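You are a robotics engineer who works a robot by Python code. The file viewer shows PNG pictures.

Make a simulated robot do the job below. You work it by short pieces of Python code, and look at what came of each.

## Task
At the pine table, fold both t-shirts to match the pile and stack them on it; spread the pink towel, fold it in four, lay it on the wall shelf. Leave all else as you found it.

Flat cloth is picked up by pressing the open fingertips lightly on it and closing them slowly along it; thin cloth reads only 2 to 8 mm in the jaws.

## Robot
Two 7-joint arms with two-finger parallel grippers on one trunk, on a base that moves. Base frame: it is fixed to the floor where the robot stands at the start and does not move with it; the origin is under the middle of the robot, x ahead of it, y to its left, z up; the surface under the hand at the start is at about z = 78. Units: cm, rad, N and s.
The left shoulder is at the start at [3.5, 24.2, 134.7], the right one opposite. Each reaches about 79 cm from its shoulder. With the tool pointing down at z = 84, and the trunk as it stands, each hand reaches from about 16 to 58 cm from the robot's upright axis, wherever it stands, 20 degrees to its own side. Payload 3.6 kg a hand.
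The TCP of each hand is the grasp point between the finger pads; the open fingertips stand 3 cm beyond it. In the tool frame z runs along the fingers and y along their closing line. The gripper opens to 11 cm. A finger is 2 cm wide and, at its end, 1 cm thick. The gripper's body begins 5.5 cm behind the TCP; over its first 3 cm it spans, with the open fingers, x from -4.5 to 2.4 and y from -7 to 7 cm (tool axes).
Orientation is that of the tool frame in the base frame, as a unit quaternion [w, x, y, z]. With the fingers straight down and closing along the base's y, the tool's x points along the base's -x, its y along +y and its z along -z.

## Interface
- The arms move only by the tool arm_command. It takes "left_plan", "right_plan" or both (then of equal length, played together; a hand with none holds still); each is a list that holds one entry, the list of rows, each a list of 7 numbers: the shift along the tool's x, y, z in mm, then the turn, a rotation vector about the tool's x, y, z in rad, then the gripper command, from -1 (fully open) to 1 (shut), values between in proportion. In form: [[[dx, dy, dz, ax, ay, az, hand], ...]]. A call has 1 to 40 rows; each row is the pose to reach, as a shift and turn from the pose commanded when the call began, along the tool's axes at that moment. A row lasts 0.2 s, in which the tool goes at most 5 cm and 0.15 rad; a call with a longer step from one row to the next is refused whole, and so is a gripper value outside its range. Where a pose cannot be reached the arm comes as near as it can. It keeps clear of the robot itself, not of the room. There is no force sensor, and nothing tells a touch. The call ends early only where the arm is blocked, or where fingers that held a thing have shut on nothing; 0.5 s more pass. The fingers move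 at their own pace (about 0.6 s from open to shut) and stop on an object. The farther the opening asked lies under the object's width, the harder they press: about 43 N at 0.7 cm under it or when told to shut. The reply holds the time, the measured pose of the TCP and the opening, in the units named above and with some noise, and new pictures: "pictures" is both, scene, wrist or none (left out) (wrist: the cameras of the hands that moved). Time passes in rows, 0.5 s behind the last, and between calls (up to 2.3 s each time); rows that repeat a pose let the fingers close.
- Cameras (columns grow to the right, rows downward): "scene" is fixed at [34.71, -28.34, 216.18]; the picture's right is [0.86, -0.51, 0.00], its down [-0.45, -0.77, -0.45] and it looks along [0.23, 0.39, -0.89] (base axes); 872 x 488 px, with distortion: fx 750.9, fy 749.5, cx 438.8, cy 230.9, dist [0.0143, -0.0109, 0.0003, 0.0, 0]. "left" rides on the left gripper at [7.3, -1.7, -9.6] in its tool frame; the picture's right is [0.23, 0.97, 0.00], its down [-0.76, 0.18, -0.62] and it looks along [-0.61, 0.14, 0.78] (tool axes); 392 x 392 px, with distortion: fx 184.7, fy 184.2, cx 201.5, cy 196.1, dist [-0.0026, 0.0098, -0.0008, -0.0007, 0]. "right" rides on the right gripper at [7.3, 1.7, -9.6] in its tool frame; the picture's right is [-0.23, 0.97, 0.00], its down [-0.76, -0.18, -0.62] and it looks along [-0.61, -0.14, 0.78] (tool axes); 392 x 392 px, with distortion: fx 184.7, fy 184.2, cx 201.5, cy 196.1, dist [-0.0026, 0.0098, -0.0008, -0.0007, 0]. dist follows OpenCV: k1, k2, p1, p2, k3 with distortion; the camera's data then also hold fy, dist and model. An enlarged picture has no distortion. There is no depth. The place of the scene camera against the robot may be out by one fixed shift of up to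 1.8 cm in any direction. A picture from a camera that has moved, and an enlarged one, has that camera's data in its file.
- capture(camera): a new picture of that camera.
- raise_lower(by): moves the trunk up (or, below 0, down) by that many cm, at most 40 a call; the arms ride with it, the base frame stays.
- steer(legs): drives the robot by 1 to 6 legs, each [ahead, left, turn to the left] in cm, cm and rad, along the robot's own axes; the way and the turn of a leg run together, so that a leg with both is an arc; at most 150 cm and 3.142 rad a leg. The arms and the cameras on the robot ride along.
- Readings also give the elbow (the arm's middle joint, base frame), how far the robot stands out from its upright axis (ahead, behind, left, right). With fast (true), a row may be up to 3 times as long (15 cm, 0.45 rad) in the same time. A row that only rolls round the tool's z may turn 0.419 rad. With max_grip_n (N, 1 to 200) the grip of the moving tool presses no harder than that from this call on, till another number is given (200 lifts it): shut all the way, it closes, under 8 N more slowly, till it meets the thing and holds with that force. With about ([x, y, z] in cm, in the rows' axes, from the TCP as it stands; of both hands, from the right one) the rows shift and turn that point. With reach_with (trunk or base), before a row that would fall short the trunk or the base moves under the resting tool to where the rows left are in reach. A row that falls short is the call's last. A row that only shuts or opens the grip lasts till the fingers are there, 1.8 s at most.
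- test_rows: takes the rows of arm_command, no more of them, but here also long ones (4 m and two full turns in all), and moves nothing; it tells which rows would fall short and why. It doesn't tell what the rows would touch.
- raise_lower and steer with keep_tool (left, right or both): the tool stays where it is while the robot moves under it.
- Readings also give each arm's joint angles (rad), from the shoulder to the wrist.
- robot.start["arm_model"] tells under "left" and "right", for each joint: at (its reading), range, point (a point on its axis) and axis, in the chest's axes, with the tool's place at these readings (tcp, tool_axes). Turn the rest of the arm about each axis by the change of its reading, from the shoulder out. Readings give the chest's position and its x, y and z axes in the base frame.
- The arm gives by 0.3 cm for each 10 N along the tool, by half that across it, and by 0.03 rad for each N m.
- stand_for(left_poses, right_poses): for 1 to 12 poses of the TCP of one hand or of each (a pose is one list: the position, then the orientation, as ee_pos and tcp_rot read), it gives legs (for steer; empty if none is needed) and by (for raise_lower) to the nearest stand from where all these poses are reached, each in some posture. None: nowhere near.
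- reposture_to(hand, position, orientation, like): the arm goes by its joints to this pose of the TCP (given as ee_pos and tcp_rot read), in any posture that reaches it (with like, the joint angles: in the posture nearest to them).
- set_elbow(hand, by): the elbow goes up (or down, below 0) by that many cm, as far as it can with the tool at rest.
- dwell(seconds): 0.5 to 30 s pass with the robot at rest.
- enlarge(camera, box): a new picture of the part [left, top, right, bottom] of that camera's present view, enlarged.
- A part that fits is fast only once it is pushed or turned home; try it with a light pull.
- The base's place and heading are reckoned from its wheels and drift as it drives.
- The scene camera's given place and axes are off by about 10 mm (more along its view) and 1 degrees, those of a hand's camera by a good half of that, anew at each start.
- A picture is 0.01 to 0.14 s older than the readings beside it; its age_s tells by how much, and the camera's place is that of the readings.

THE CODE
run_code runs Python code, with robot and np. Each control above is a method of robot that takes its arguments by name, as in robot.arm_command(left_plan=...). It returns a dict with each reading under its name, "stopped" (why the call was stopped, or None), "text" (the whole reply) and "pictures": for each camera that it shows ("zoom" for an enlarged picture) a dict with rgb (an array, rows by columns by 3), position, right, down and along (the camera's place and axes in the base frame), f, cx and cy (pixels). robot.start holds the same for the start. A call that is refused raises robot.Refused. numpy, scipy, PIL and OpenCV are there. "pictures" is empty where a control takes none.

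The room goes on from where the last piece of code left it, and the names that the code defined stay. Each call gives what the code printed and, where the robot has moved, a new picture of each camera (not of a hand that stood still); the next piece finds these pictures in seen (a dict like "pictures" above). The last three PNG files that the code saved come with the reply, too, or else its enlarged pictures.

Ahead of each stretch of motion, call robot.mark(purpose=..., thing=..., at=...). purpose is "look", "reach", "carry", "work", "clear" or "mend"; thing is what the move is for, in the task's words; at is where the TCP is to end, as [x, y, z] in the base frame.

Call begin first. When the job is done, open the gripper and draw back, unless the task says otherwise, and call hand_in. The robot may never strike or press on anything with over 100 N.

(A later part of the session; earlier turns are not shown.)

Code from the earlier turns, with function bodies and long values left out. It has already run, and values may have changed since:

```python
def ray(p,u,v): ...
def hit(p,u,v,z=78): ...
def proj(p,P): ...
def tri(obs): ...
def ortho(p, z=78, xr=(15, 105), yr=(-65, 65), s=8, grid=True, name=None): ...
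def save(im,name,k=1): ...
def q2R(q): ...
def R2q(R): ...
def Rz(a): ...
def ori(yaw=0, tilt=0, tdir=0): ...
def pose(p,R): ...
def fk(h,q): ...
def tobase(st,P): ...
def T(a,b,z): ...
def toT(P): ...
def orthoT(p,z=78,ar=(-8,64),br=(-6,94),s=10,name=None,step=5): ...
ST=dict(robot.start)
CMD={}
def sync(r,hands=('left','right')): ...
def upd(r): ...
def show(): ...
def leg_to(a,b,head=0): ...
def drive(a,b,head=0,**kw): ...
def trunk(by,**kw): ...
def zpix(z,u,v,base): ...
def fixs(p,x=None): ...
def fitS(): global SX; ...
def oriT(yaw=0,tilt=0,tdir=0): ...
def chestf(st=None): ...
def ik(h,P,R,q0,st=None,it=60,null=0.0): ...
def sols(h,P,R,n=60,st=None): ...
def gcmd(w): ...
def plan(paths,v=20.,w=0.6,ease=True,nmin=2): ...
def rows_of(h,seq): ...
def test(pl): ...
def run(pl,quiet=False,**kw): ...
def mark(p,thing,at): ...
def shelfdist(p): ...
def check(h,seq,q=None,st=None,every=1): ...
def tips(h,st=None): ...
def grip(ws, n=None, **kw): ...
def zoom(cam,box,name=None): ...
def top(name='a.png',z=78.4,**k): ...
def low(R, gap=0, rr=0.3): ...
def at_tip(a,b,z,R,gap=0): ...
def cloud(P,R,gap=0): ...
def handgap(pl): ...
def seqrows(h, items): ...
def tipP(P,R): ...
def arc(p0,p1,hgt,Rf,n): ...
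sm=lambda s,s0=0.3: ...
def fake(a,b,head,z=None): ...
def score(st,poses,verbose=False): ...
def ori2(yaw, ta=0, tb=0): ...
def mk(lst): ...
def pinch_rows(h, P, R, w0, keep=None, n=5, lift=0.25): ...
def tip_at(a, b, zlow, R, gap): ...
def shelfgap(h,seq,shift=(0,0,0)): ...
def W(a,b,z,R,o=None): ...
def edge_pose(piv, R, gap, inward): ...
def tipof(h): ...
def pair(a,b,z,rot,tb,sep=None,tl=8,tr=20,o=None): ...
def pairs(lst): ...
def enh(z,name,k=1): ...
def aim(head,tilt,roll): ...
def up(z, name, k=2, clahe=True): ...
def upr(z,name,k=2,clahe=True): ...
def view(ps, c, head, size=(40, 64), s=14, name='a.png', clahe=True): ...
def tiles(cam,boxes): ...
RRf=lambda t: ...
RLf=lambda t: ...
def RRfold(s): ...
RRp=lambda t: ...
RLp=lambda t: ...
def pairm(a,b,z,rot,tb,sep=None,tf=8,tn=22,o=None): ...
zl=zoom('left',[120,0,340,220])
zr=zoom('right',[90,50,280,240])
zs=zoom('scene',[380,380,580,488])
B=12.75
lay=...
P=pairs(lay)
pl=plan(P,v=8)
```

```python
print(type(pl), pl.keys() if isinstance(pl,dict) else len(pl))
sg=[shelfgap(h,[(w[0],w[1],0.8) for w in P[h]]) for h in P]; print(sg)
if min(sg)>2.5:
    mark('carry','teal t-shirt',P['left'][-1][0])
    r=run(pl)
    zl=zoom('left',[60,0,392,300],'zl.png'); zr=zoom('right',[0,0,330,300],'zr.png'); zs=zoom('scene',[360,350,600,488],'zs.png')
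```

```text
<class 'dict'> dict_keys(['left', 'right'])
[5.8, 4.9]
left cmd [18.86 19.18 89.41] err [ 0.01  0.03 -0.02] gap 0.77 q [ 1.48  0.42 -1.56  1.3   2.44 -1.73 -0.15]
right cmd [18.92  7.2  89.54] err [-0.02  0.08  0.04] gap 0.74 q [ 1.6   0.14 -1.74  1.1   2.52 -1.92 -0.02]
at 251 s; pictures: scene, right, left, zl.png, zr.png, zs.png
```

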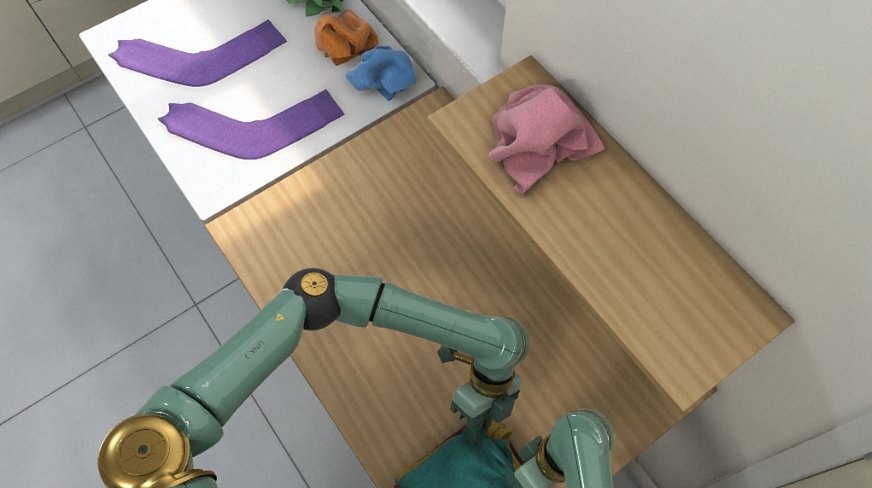

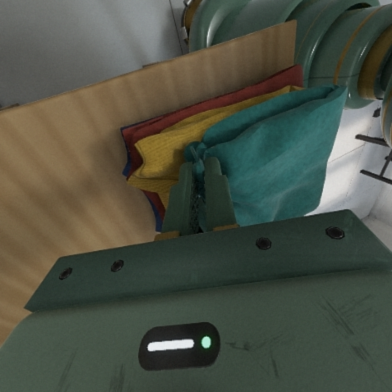

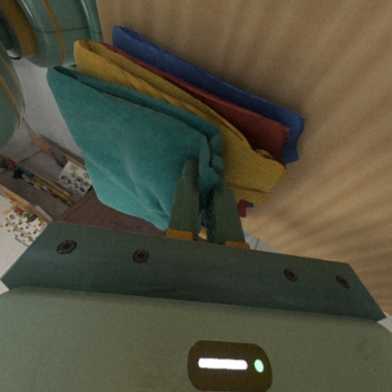

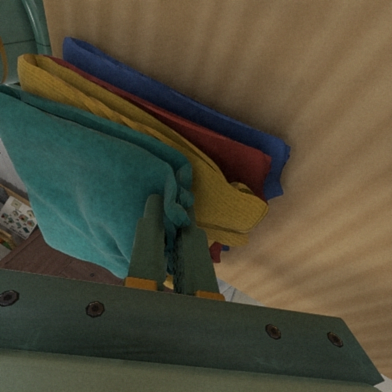

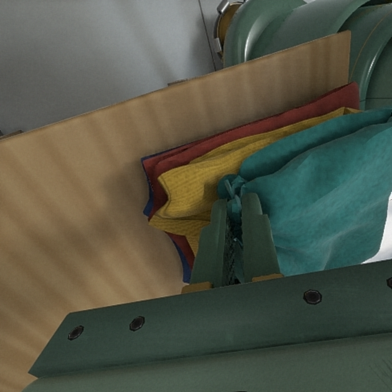

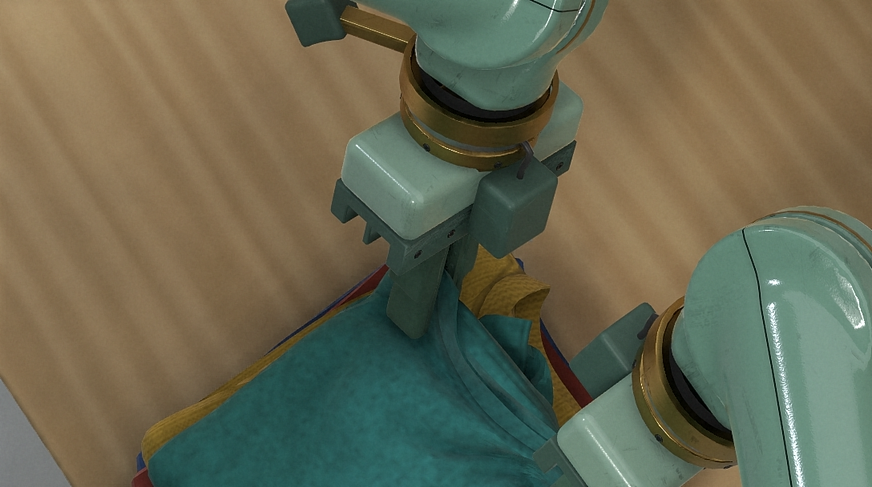

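```python
zl=zoom('left',[20,0,320,300]); zr=zoom('right',[100,30,392,300])
a=orthoT(zl,86,(-6,30),(-4,28),22,'o1.png',2)
b=orthoT(zr,86,(-6,30),(-4,28),22,'o2.png',2)
c=orthoT(zs,86,(-6,30),(-4,28),22,'o3.png',2)
print(toT(np.array(zl['position'])),toT(np.array(zr['position'])))
```

```text
[20.13 29.16 96.31] [21.13 -0.11 98.99]
at 251 s; pictures: o1.png, o2.png, o3.png
```

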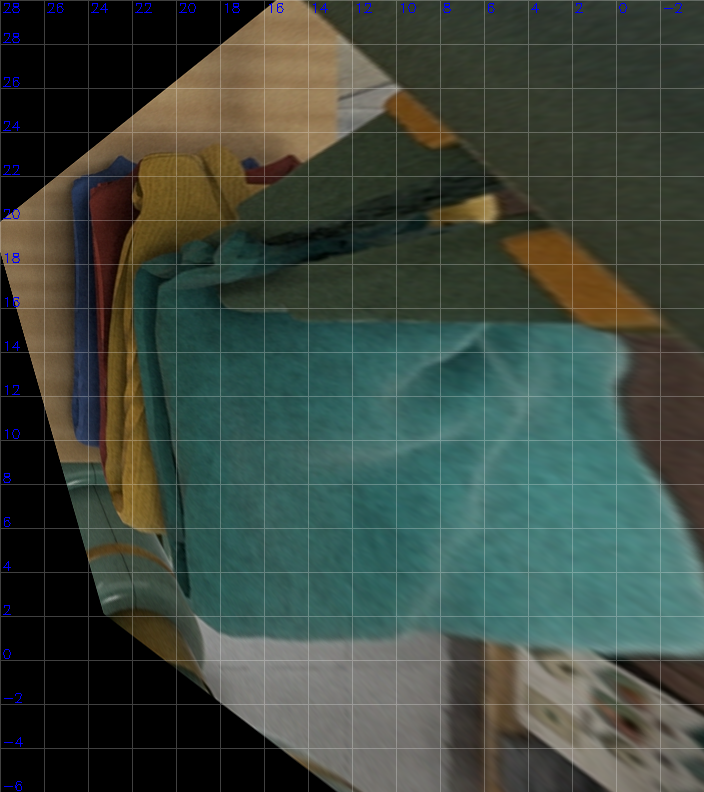

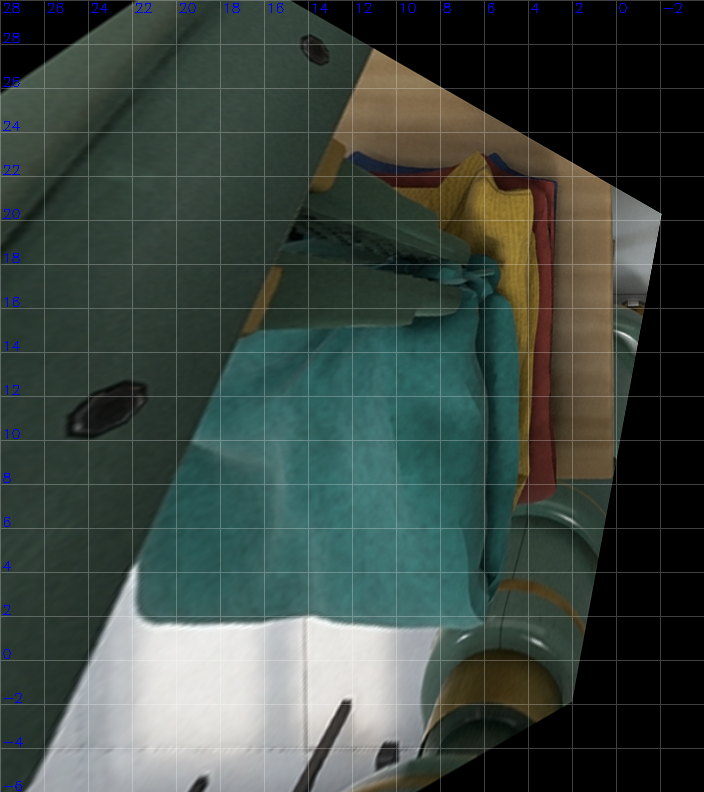

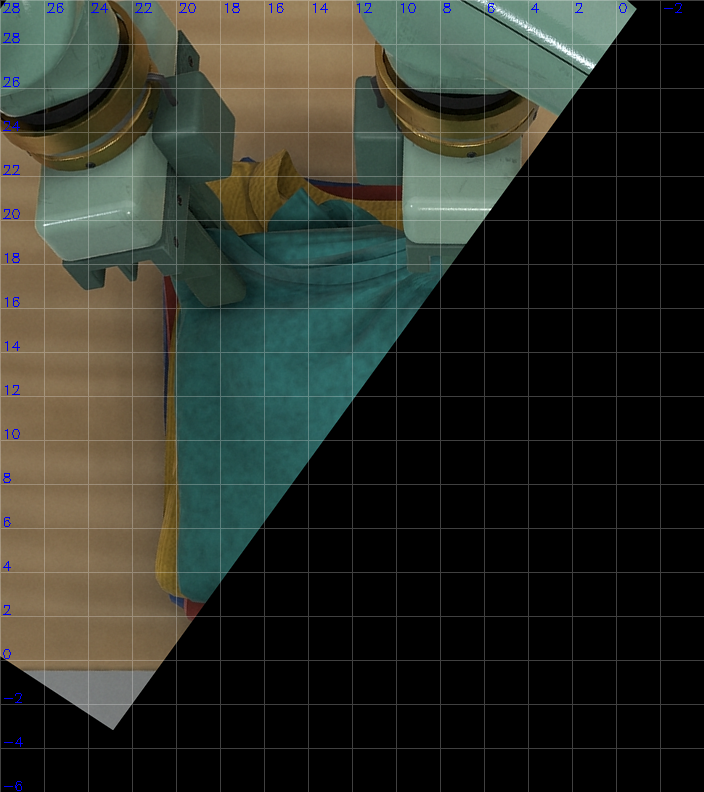

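```python
rel=[pairm(18.3,B,86.8,90,18,11,-1,18,2),pairm(20.0,B,86.9,90,10,11,-1,18,5),pairm(20.2,B,89,90,6,11.5,-1,18,5.6),pairm(19,B,99,90,0,13,-1,18,5.6)]
P=pairs(rel); pl=plan(P,v=7)
t=test(pl); print(t,handgap(pl))
if t.startswith('every'):
    mark('clear','teal t-shirt',P['left'][-1][0])
    r=run(pl)
    zl=zoom('left',[40,0,340,300],'zl.png'); zr=zoom('right',[50,0,350,300],'zr.png'); zs=zoom('scene',[360,350,600,488],'zs.png')
```

```text
every row is in reach 5.1
left cmd [ 19.    20.18 101.85] err [ 0.02  0.1  -0.04] gap 5.66 q [ 1.71  0.62 -1.48  1.76  2.19 -1.63  0.06]
right cmd [ 19.    6.2 102. ] err [ 0.05  0.1  -0.02] gap 5.66 q [ 1.89  0.34 -1.69  1.6   2.3  -1.8   0.24]
at 254 s; pictures: scene, right, left, zl.png, zr.png, zs.png
```

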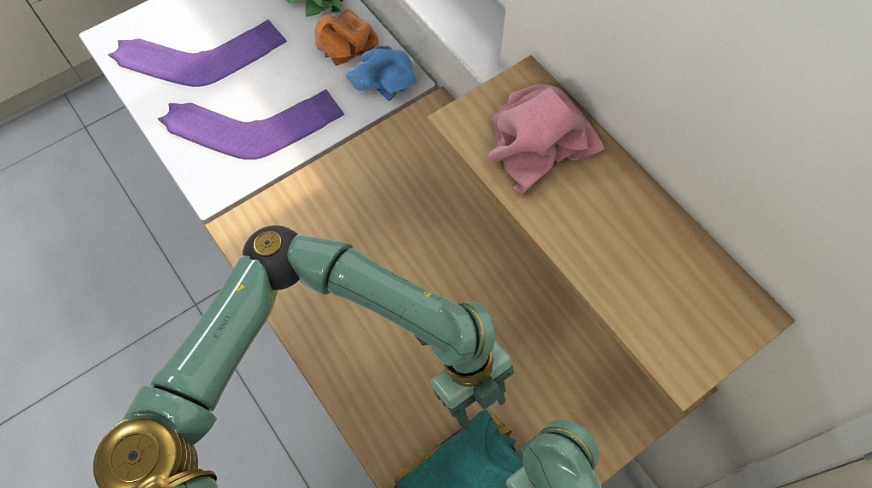

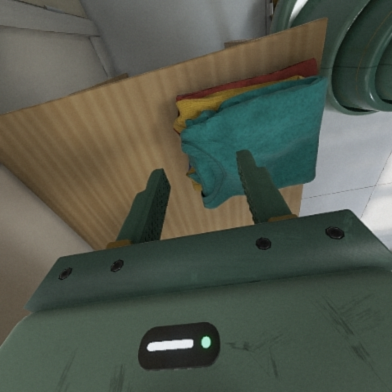

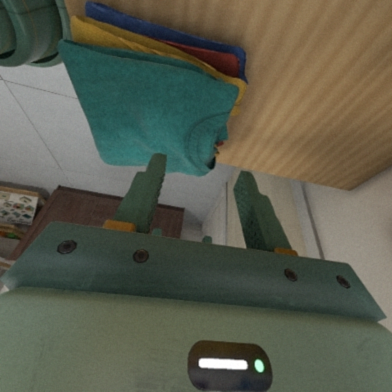

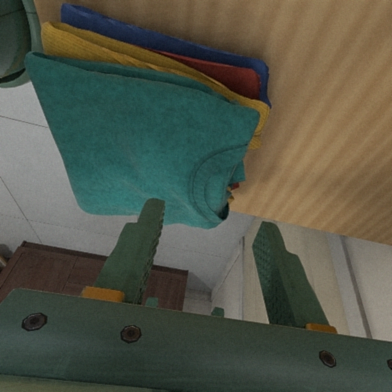

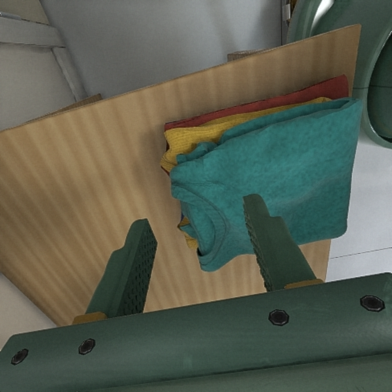

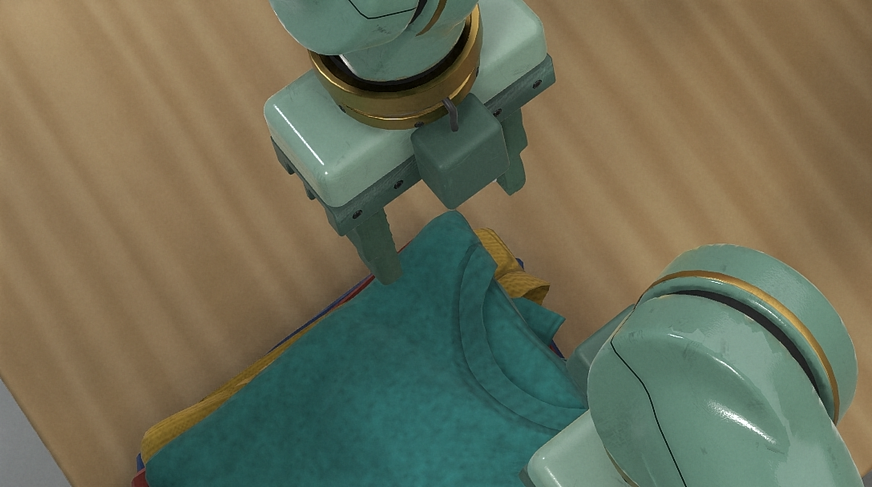

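```python
a=orthoT(zl,86.5,(-6,30),(-4,28),22,'o1.png',2)
b=orthoT(zr,86.5,(-6,30),(-4,28),22,'o2.png',2)
zt=zoom('scene',[450,70,660,205],'zt.png')
```

```text
at 254 s; pictures: o1.png, o2.png, zt.png
```

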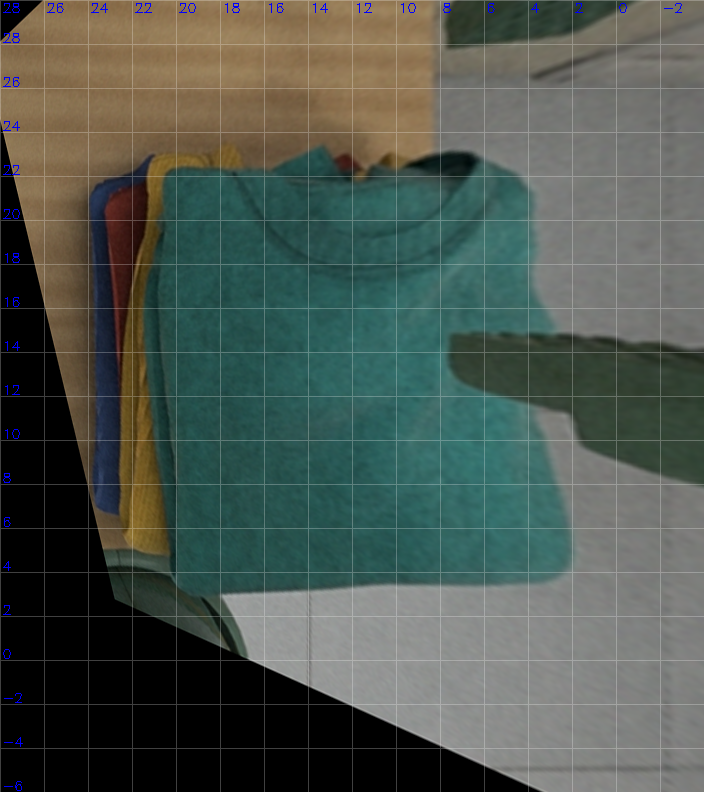

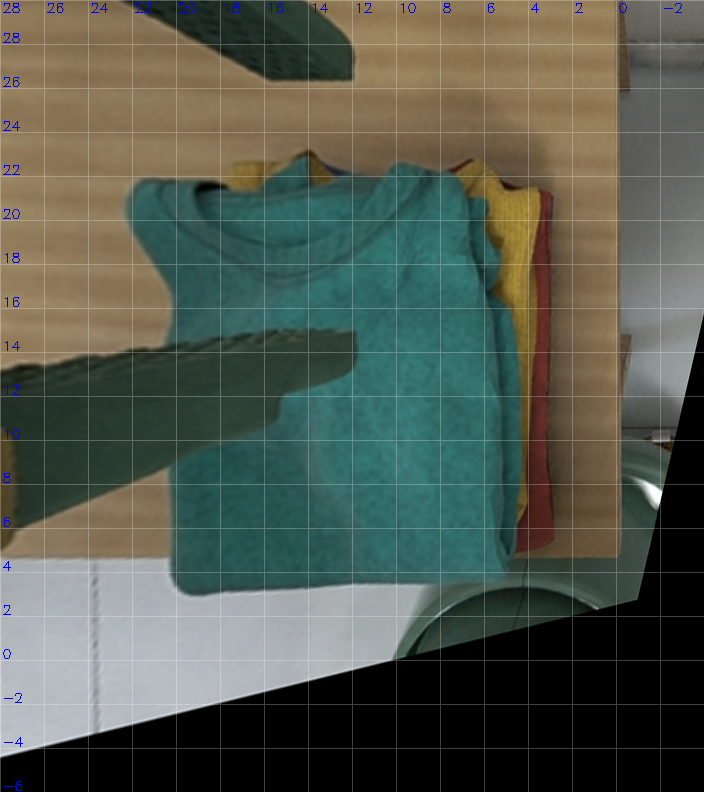

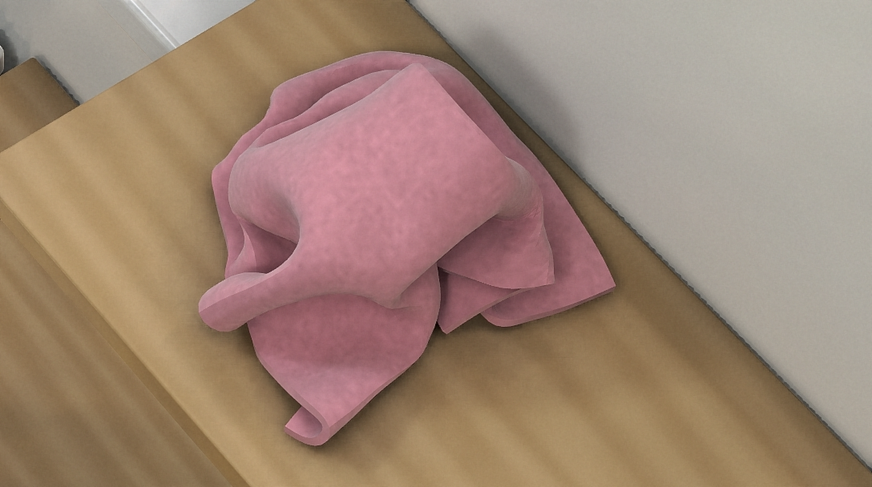

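```python
za=zoom('scene',[480,125,620,203]); upr(za,'za.png',2)
zb=zoom('scene',[480,75,620,153]); upr(zb,'zb.png',2)
zt=zoom('scene',[450,70,660,205])
o=orthoT(zt,113.5,(34,64),(28,64),24,'o1.png',2)
```

```text
at 254 s; pictures: za.png, zb.png, o1.png
```

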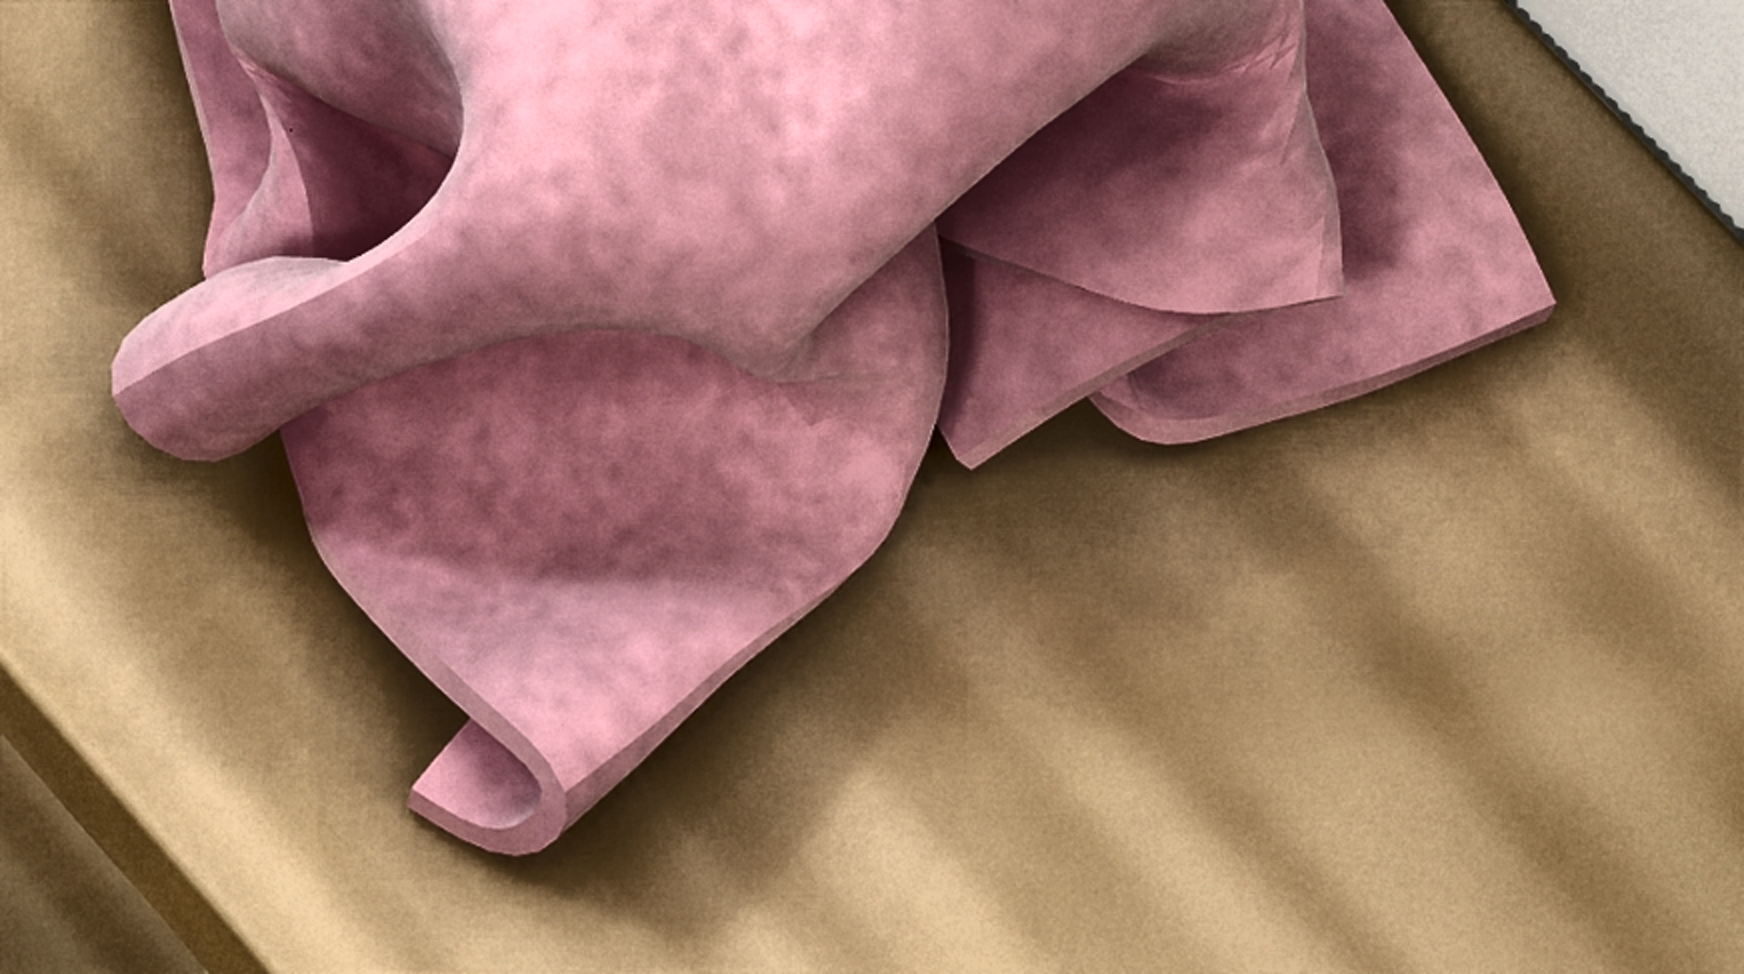

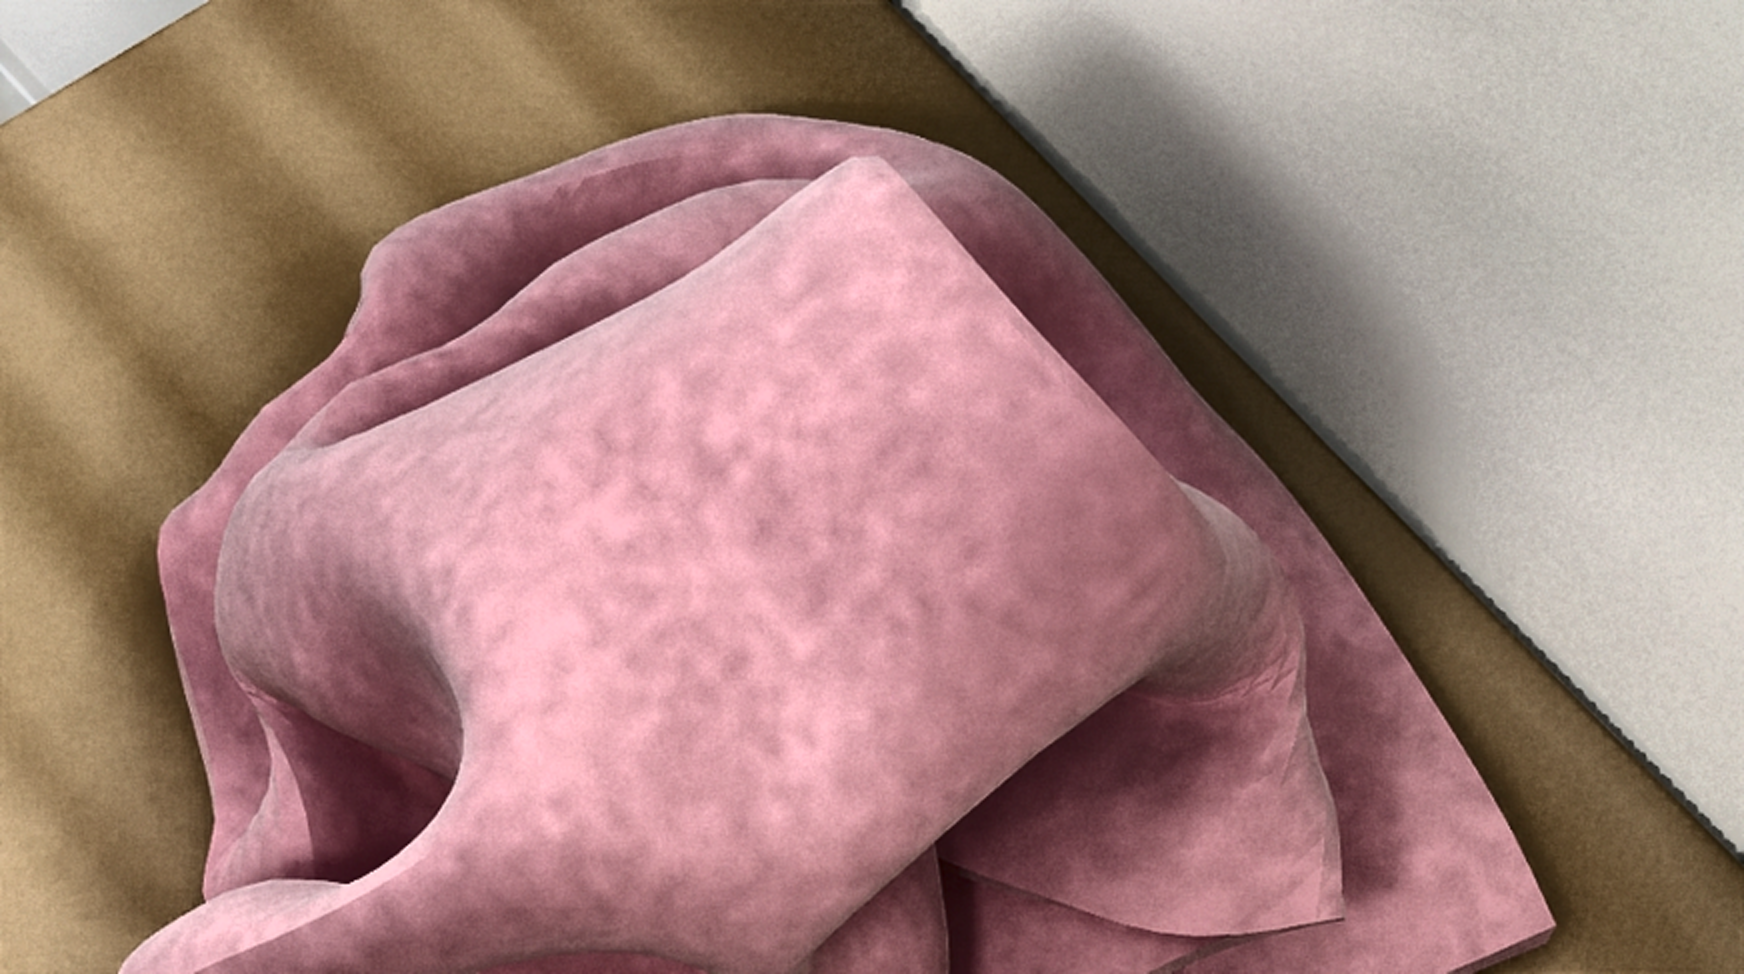

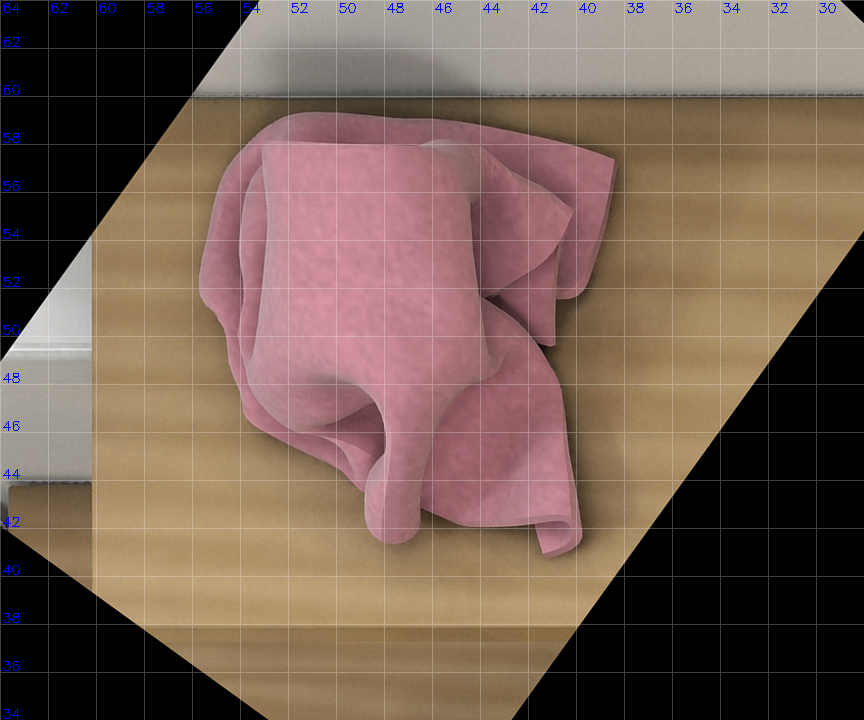

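```python
print(ST.keys())
Rg=ori2(0,18,0); print(Rg.round(2))
for z in (132,140,148):
    st=fake(-23.5,53,0,z)
    w=W(42.5,41,113,Rg,3)
    try: print(z,score(st,{'right':[(w[0],w[1])]}))
    except Exception as e: print('err',e)
```

```text
dict_keys(['stopped', 'text', 'clock', 'left_ee_pos', 'left_tcp_rot', 'left_finger_gap', 'left_joint angles', 'left_elbow', 'right_ee_pos', 'right_tcp_rot', 'right_finger_gap', 'right_joint angles', 'right_elbow', 'trunk travel left (down, up)', 'robot x, y, heading', 'stands out', 'chest position', 'chest axes', 'pictures', 'arm_model', 'the left hand was carried 3.8 cm aside', 'stopped (right hand)', "left joints allow a turn about the tool's z of", "right joints allow a turn about the tool's z of", 'stopped in row 7 (left hand)', 'stopped in row 7 (right hand)'])
[[-0.95 -0.09  0.31]
 [-0.08  1.    0.03]
 [-0.31  0.   -0.95]]
132 0.5591768217667736
140 0.430827294159302
148 0.1998455722515412
at 254 s; pictures: none, as the robot has not moved
```

```python
for z in (130,136,142):
    st=fake(-23.5,53,0,z)
    ws=[W(42.5,41,113,Rg,3),W(33,41,124,Rg,3),W(18,46,138,ori2(60,25,0),3),W(15,46,140,ori2(90,20,30),3),W(15,46,135,ori2(90,0,0),3)]
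    print(z,score(st,{'right':[(w[0],w[1]) for w in ws]},verbose=True))
print(ST['trunk travel left (down, up)'],ST['chest position'])
```

```text
r [ 41.57  41.   115.85] err 0.0 [ 1.61  0.22 -1.35  0.93  1.78 -1.8   1.25] m 0.58 elb [ 12.02  24.85 129.78] shelf 20.6
r [ 32.07  41.   126.85] err 0.0 [ 1.85  0.42 -1.4   1.43  2.16 -2.07  1.69] m 0.70 elb [  9.8   18.63 136.58] shelf 33.5
r [ 16.73  46.   140.72] err 0.0 [ 2.3   0.41 -1.41  1.75  2.61 -2.22  1.12] m 0.25 elb [  4.14  18.99 148.52] shelf 48.9
r [ 13.97  44.59 142.44] err 0.0 [ 2.01  0.64 -1.01  1.92  2.51 -1.96  0.63] m 0.35 elb [  5.08  12.24 141.03] shelf 43.1
r [ 15.  46. 138.] err 8.4 [ 2.39  0.36 -1.67  1.55  2.86 -2.18  0.41] m -8.42 elb [  3.21  20.43 150.27] shelf 49.5
130 -8.420685479228089
r [ 41.57  41.   115.85] err 0.0 [ 1.47  0.18 -1.32  0.85  1.64 -1.67  1.16] m 0.50 elb [ 11.    25.95 132.43] shelf 20.6
r [ 32.07  41.   126.85] err 0.0 [ 1.66  0.43 -1.37  1.46  1.99 -2.01  1.66] m 0.83 elb [  9.45  18.35 138.21] shelf 33.7
r [ 16.73  46.   140.72] err 0.0 [ 2.1   0.44 -1.39  1.89  2.45 -2.18  1.18] m 0.41 elb [  5.65  18.18 150.47] shelf 49.3
r [ 13.97  44.59 142.44] err 0.0 [ 1.79  0.67 -0.98  2.07  2.35 -1.91  0.63] m 0.45 elb [  5.21  11.34 142.34] shelf 43.9
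r [ 15.  46. 138.] err 0.0 [ 2.12  0.4  -1.53  1.69  2.83 -2.17  0.52] m 0.03 elb [  5.97  19.23 150.62] shelf 49.0
136 0.032646017537033334
r [ 41.57  41.   115.85] err 0.0 [ 1.35  0.13 -1.3   0.74  1.51 -1.54  1.05] m 0.39 elb [ 10.08  27.57 135.41] shelf 20.6
r [ 32.07  41.   126.85] err 0.0 [ 1.49  0.43 -1.33  1.47  1.83 -1.94  1.62] m 0.83 elb [  8.92  18.33 139.81] shelf 33.7
r [ 16.73  46.   140.72] err 0.0 [ 1.92  0.45 -1.39  2.    2.29 -2.15  1.23] m 0.52 elb [  6.98  17.69 152.06] shelf 49.7
r [ 13.97  44.59 142.44] err 0.0 [ 1.58  0.7  -0.96  2.18  2.18 -1.87  0.61] m 0.33 elb [  4.97  10.66 143.49] shelf 44.8
r [ 15.  46. 138.] err 0.0 [ 1.92  0.43 -1.49  1.79  2.65 -2.12  0.55] m 0.22 elb [  7.34  18.53 151.96] shelf 49.1
142 0.21533713979639169
[-29.4, 46.9] [12.9, -20.48, 118.09]
at 254 s; pictures: none, as the robot has not moved
```

```python
mark('reach','pink towel',T(25.6,48,122))
trunk(20)
print(toT(tipof('left')),toT(tipof('right')),ST['chest position'])
drive(-23.5,53,0)
print(toT(tipof('left')),toT(tipof('right')),ST['robot x, y, heading'])
zl=zoom('left',[0,0,392,392],'zl.png'); zr=zoom('right',[0,0,392,392],'zr.png'); zs=zoom('scene',[360,350,600,488],'zs.png')
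```

```text
[ 19.01  19.36 118.89] [ 19.08   6.32 118.9 ] [8.54, -20.81, 138.07]
[ 25.45  61.22 118.99] [ 25.62  48.25 119.02] [10.39, 21.11, 0.093]
at 261 s; pictures: scene, right, left, zl.png, zr.png, zs.png
```

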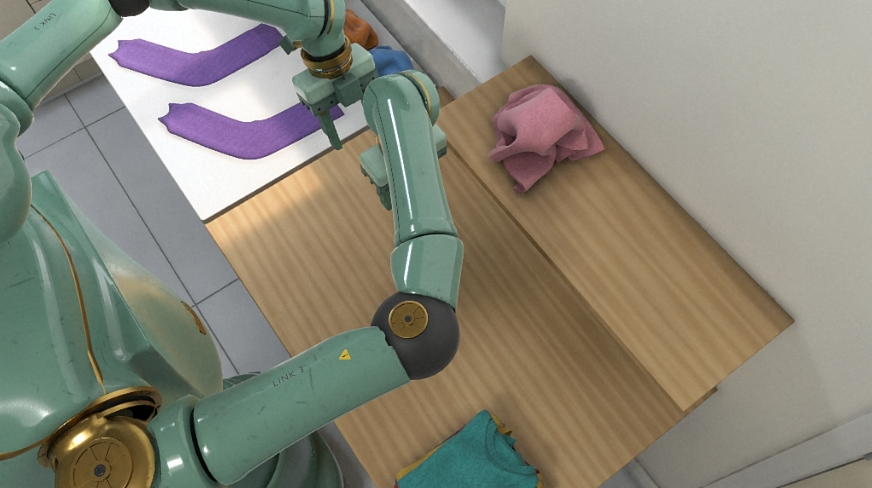

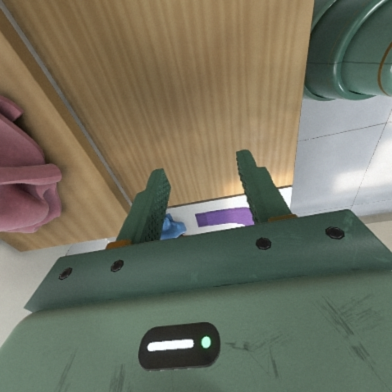

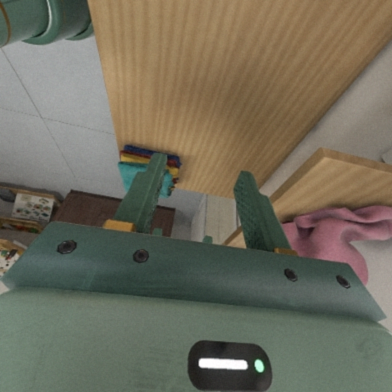

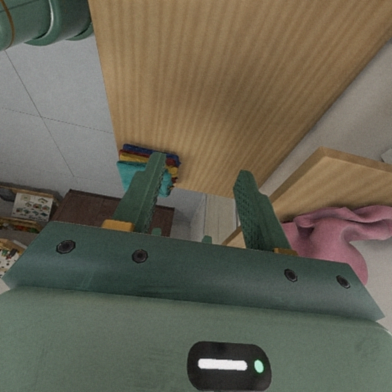

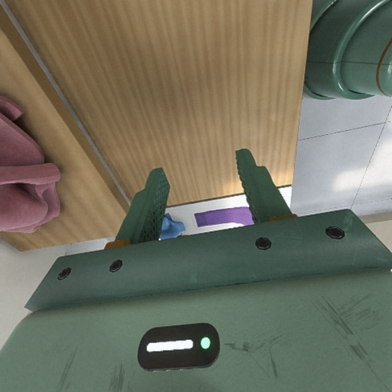

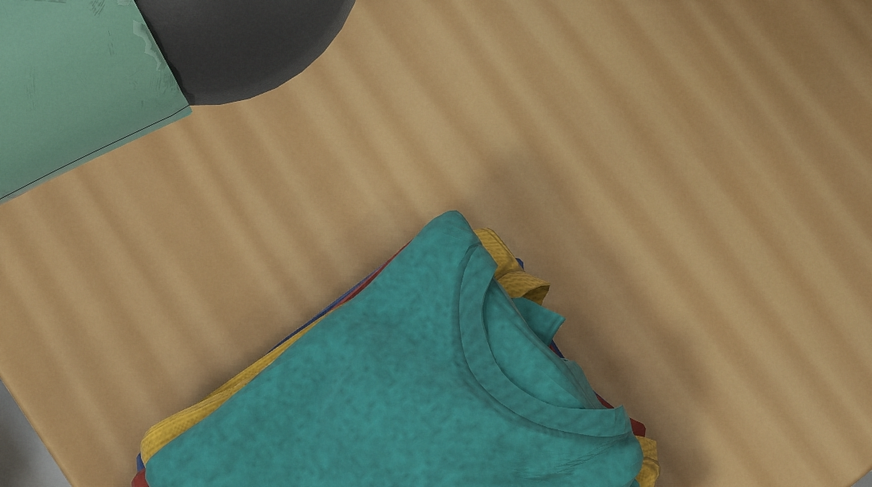

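```python
zr0=zoom('right',[0,70,130,260])
Rg=ori2(0,18,0)
P={'right':[W(29,43.5,121,ori2(45,9,0),5),W(39,41,119.5,Rg,4.2)]}
pl=plan(P,v=15,w=0.7); t=test(pl); print(t,handgap(pl),shelfgap('right',pl['right']))
if t.startswith('every'):
    mark('reach','pink towel',P['right'][-1][0]); run(pl)
    zr=zoom('right',[60,30,300,270]); upr(zr,'zr.png',2,False)
    upr(zr0,'zr0.png',2,False)
    zs=zoom('scene',[450,100,640,230],'zs.png')
```

```text
every row is in reach 7.0 5.7
right cmd [ 38.07  41.   122.35] err [-0.01 -0.    0.01] gap 4.18 q [ 1.78  0.29 -1.84  1.12  2.02 -1.48  1.27]
at 264 s; pictures: scene, right, zr.png, zr0.png, zs.png
```

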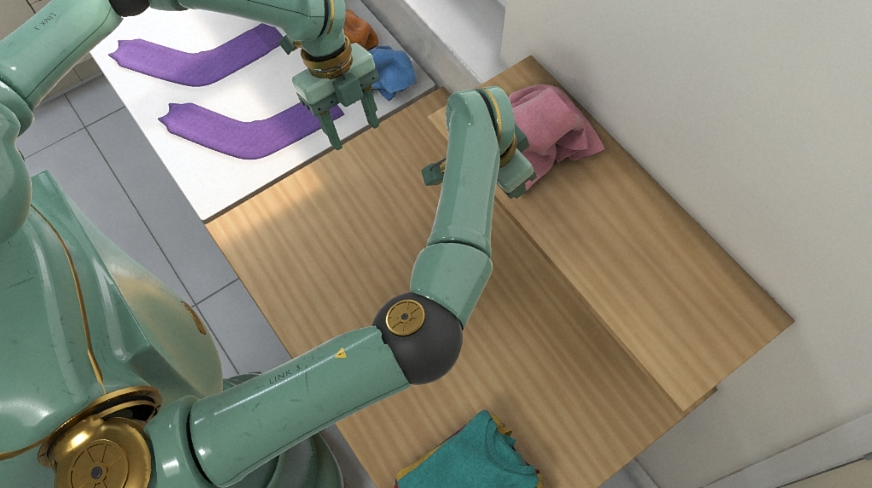

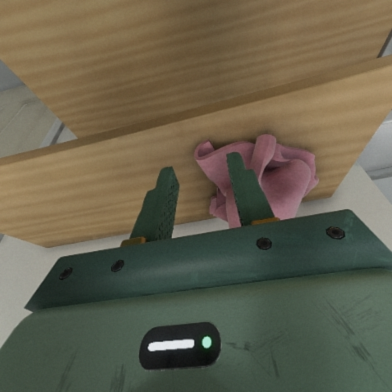

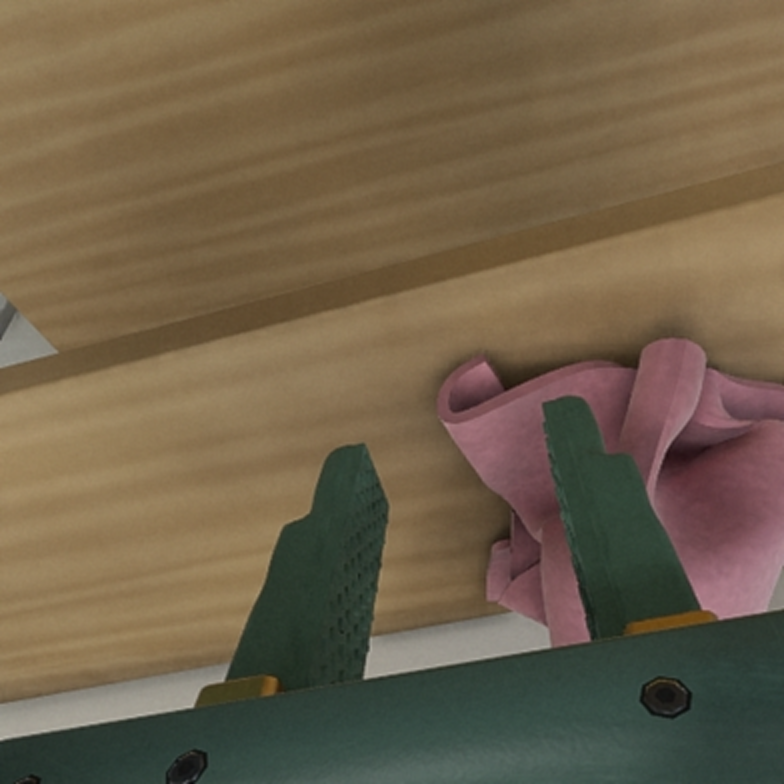

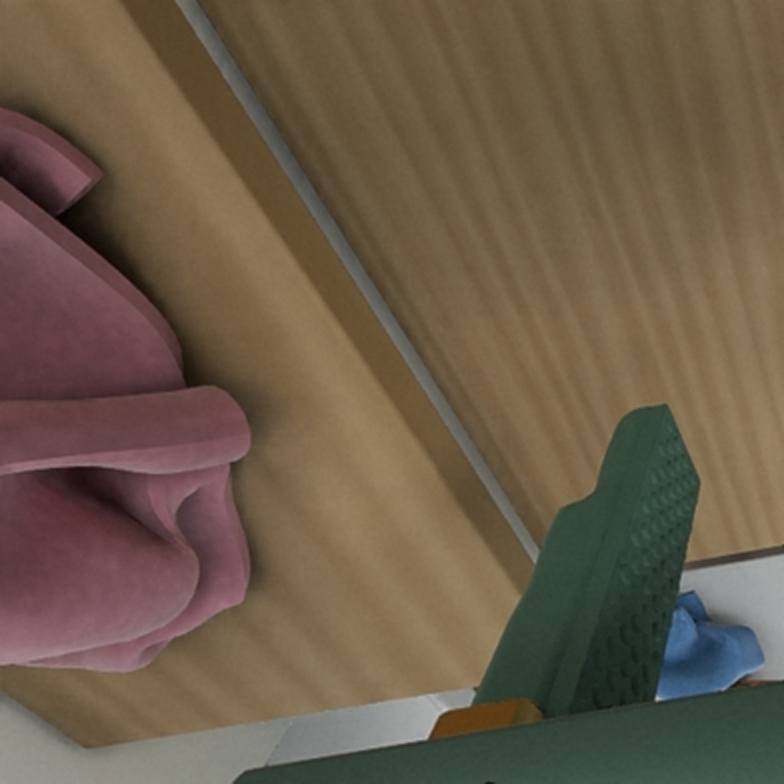

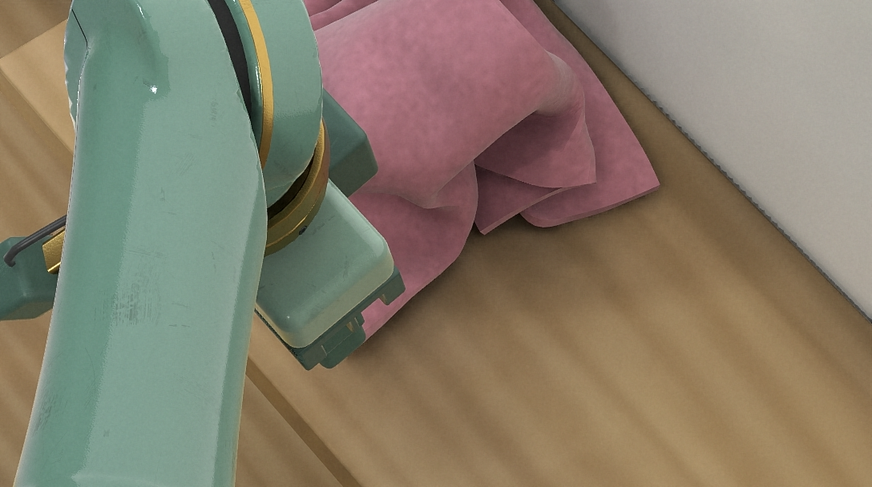

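```python
def t3(obs):
    r=tri(obs); 
    return r
print(t3([(zr,241,176),(zr0,51.5,87.5)]))
print(t3([(zr,241,176),(za,204,404)]))
print(t3([(zr0,51.5,87.5),(za,204,404)]))
zq=zoom('right',[170,120,250,200]); upr(zq,'zq.png',2,False)
o=orthoT(zr,113,(34,54),(32,54),36,'o1.png',1)
```

```text
(array([ 74.64,  15.34, 114.5 ]), [0.1893658890430329, 0.1893658890430344])
(array([ 75.88,  15.12, 112.94]), [0.22914272845743347, 0.2291427284574263])
(array([ 76.11,  15.48, 112.35]), [0.30492469138477857, 0.30492469138478495])
at 264 s; pictures: zq.png, o1.png
```

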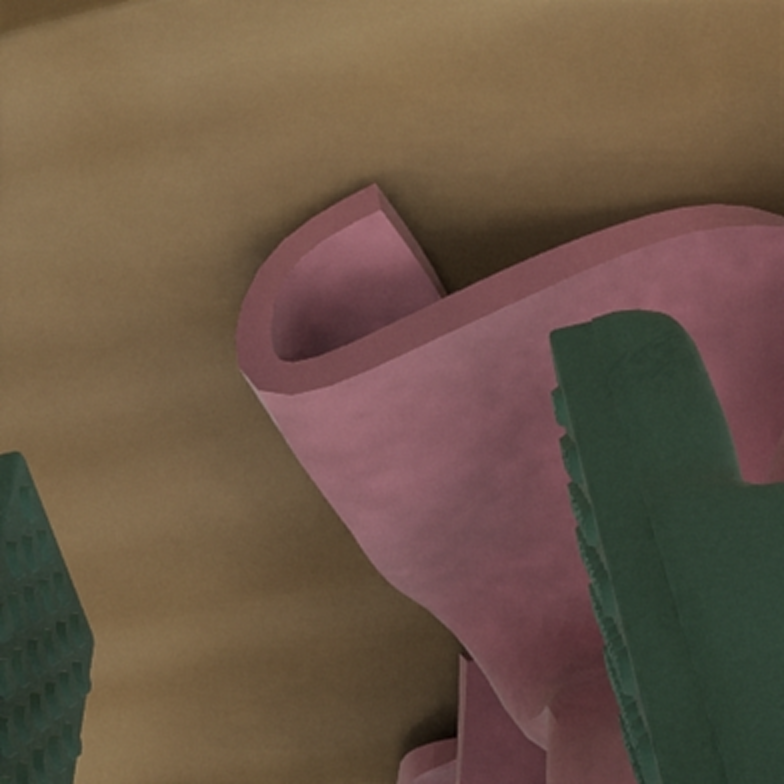

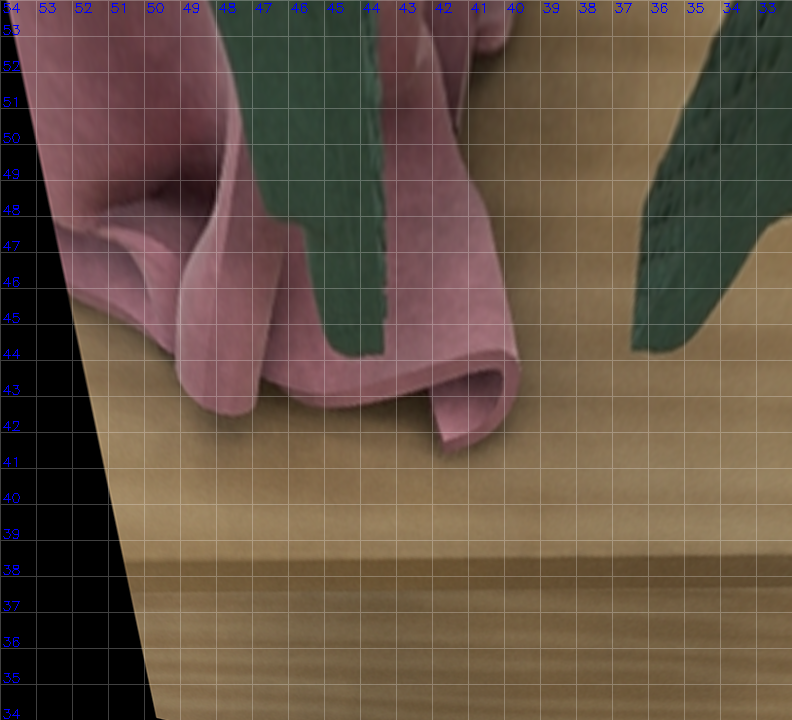

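```python
zf=zoom('right',[0,0,392,392]); sf=zoom('scene',[380,30,872,440])
o=orthoT(zf,113,(34,64),(-4,66),14,'o1.png',2)
o=orthoT(sf,113,(34,64),(-4,66),14,'o2.png',2)
print(toT(np.array(zf['position'])))
o=orthoT(zf,78,(-4,66),(-4,92),10,'o3.png',5)
```

```text
[ 28.18  42.7  129.31]
at 264 s; pictures: o1.png, o2.png, o3.png
```

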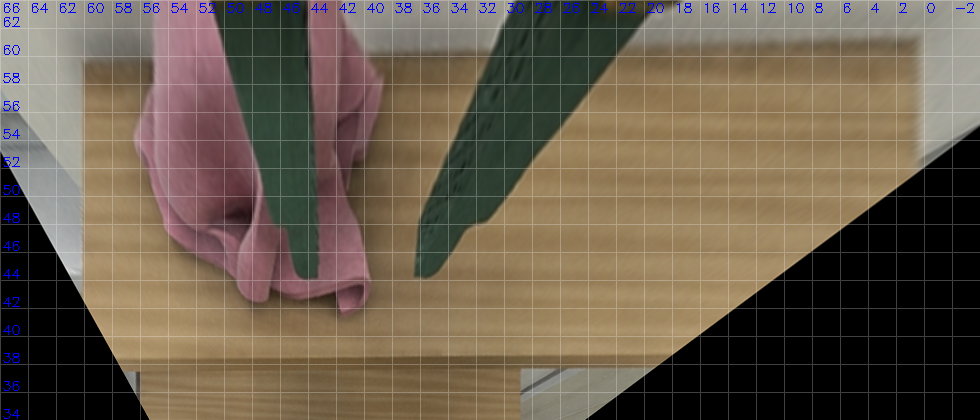

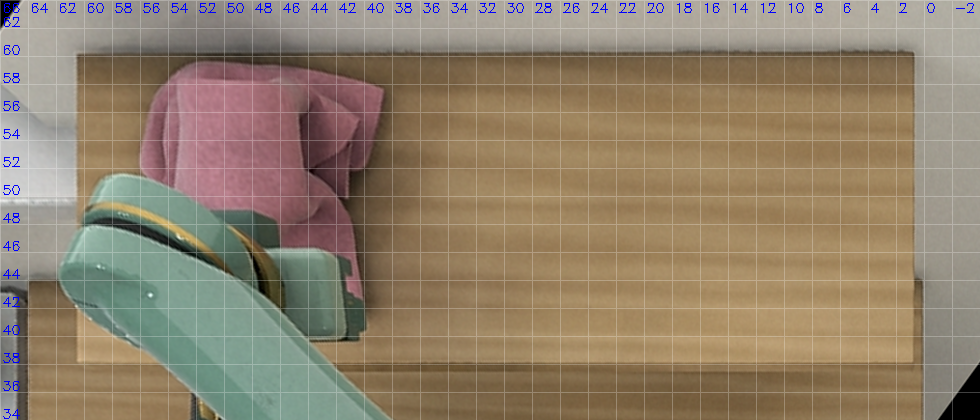

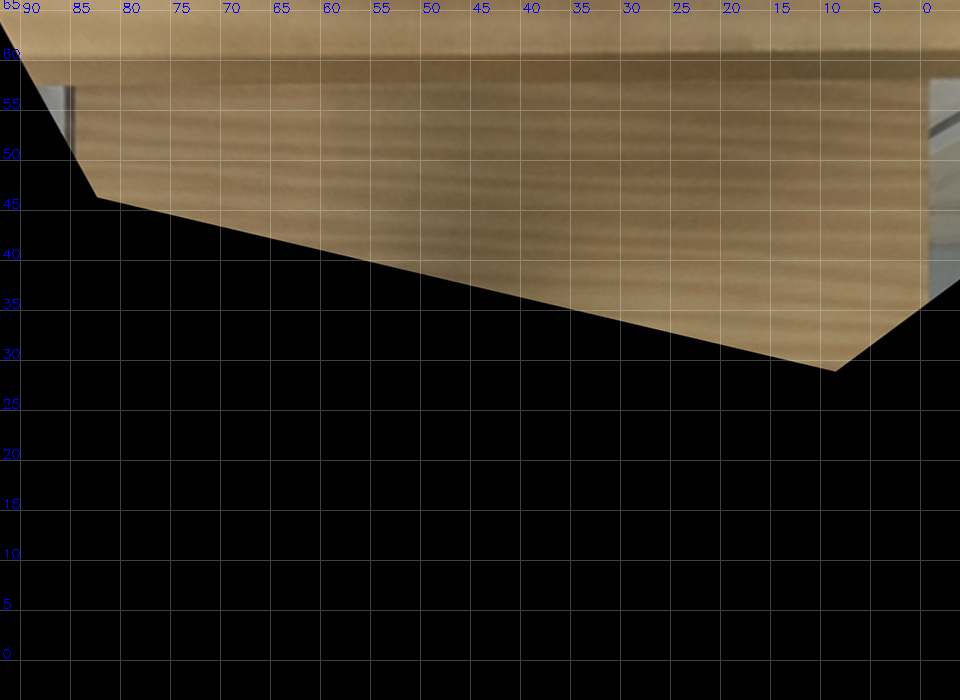

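```python
Pg=tip_at(43.0,41.1,113.25,Rg,3.8); print(Pg if not isinstance(Pg,tuple) else Pg[0], toT(Pg if not isinstance(Pg,tuple) else Pg[0]))
Pg=Pg if not isinstance(Pg,tuple) else Pg[0]
P={'right':[W(42.4,41.1,117,Rg,3.8),(Pg,Rg,3.8)]}
pl=plan(P,v=7); t=test(pl); print(t)
if t.startswith('every'):
    mark('reach','pink towel',Pg); run(pl)
    zq=zoom('right',[130,90,290,250]); upr(zq,'zq.png',2,False)
```

```text
[ 76.81  14.74 116.33] [ 42.07  41.1  116.33]
every row is in reach
right cmd [ 42.07  41.1  116.33] err [0.02 0.02 0.08] gap 3.86 q [ 1.62  0.14 -1.8   0.75  1.95 -1.39  1.04]
at 266 s; pictures: scene, right, zq.png
```

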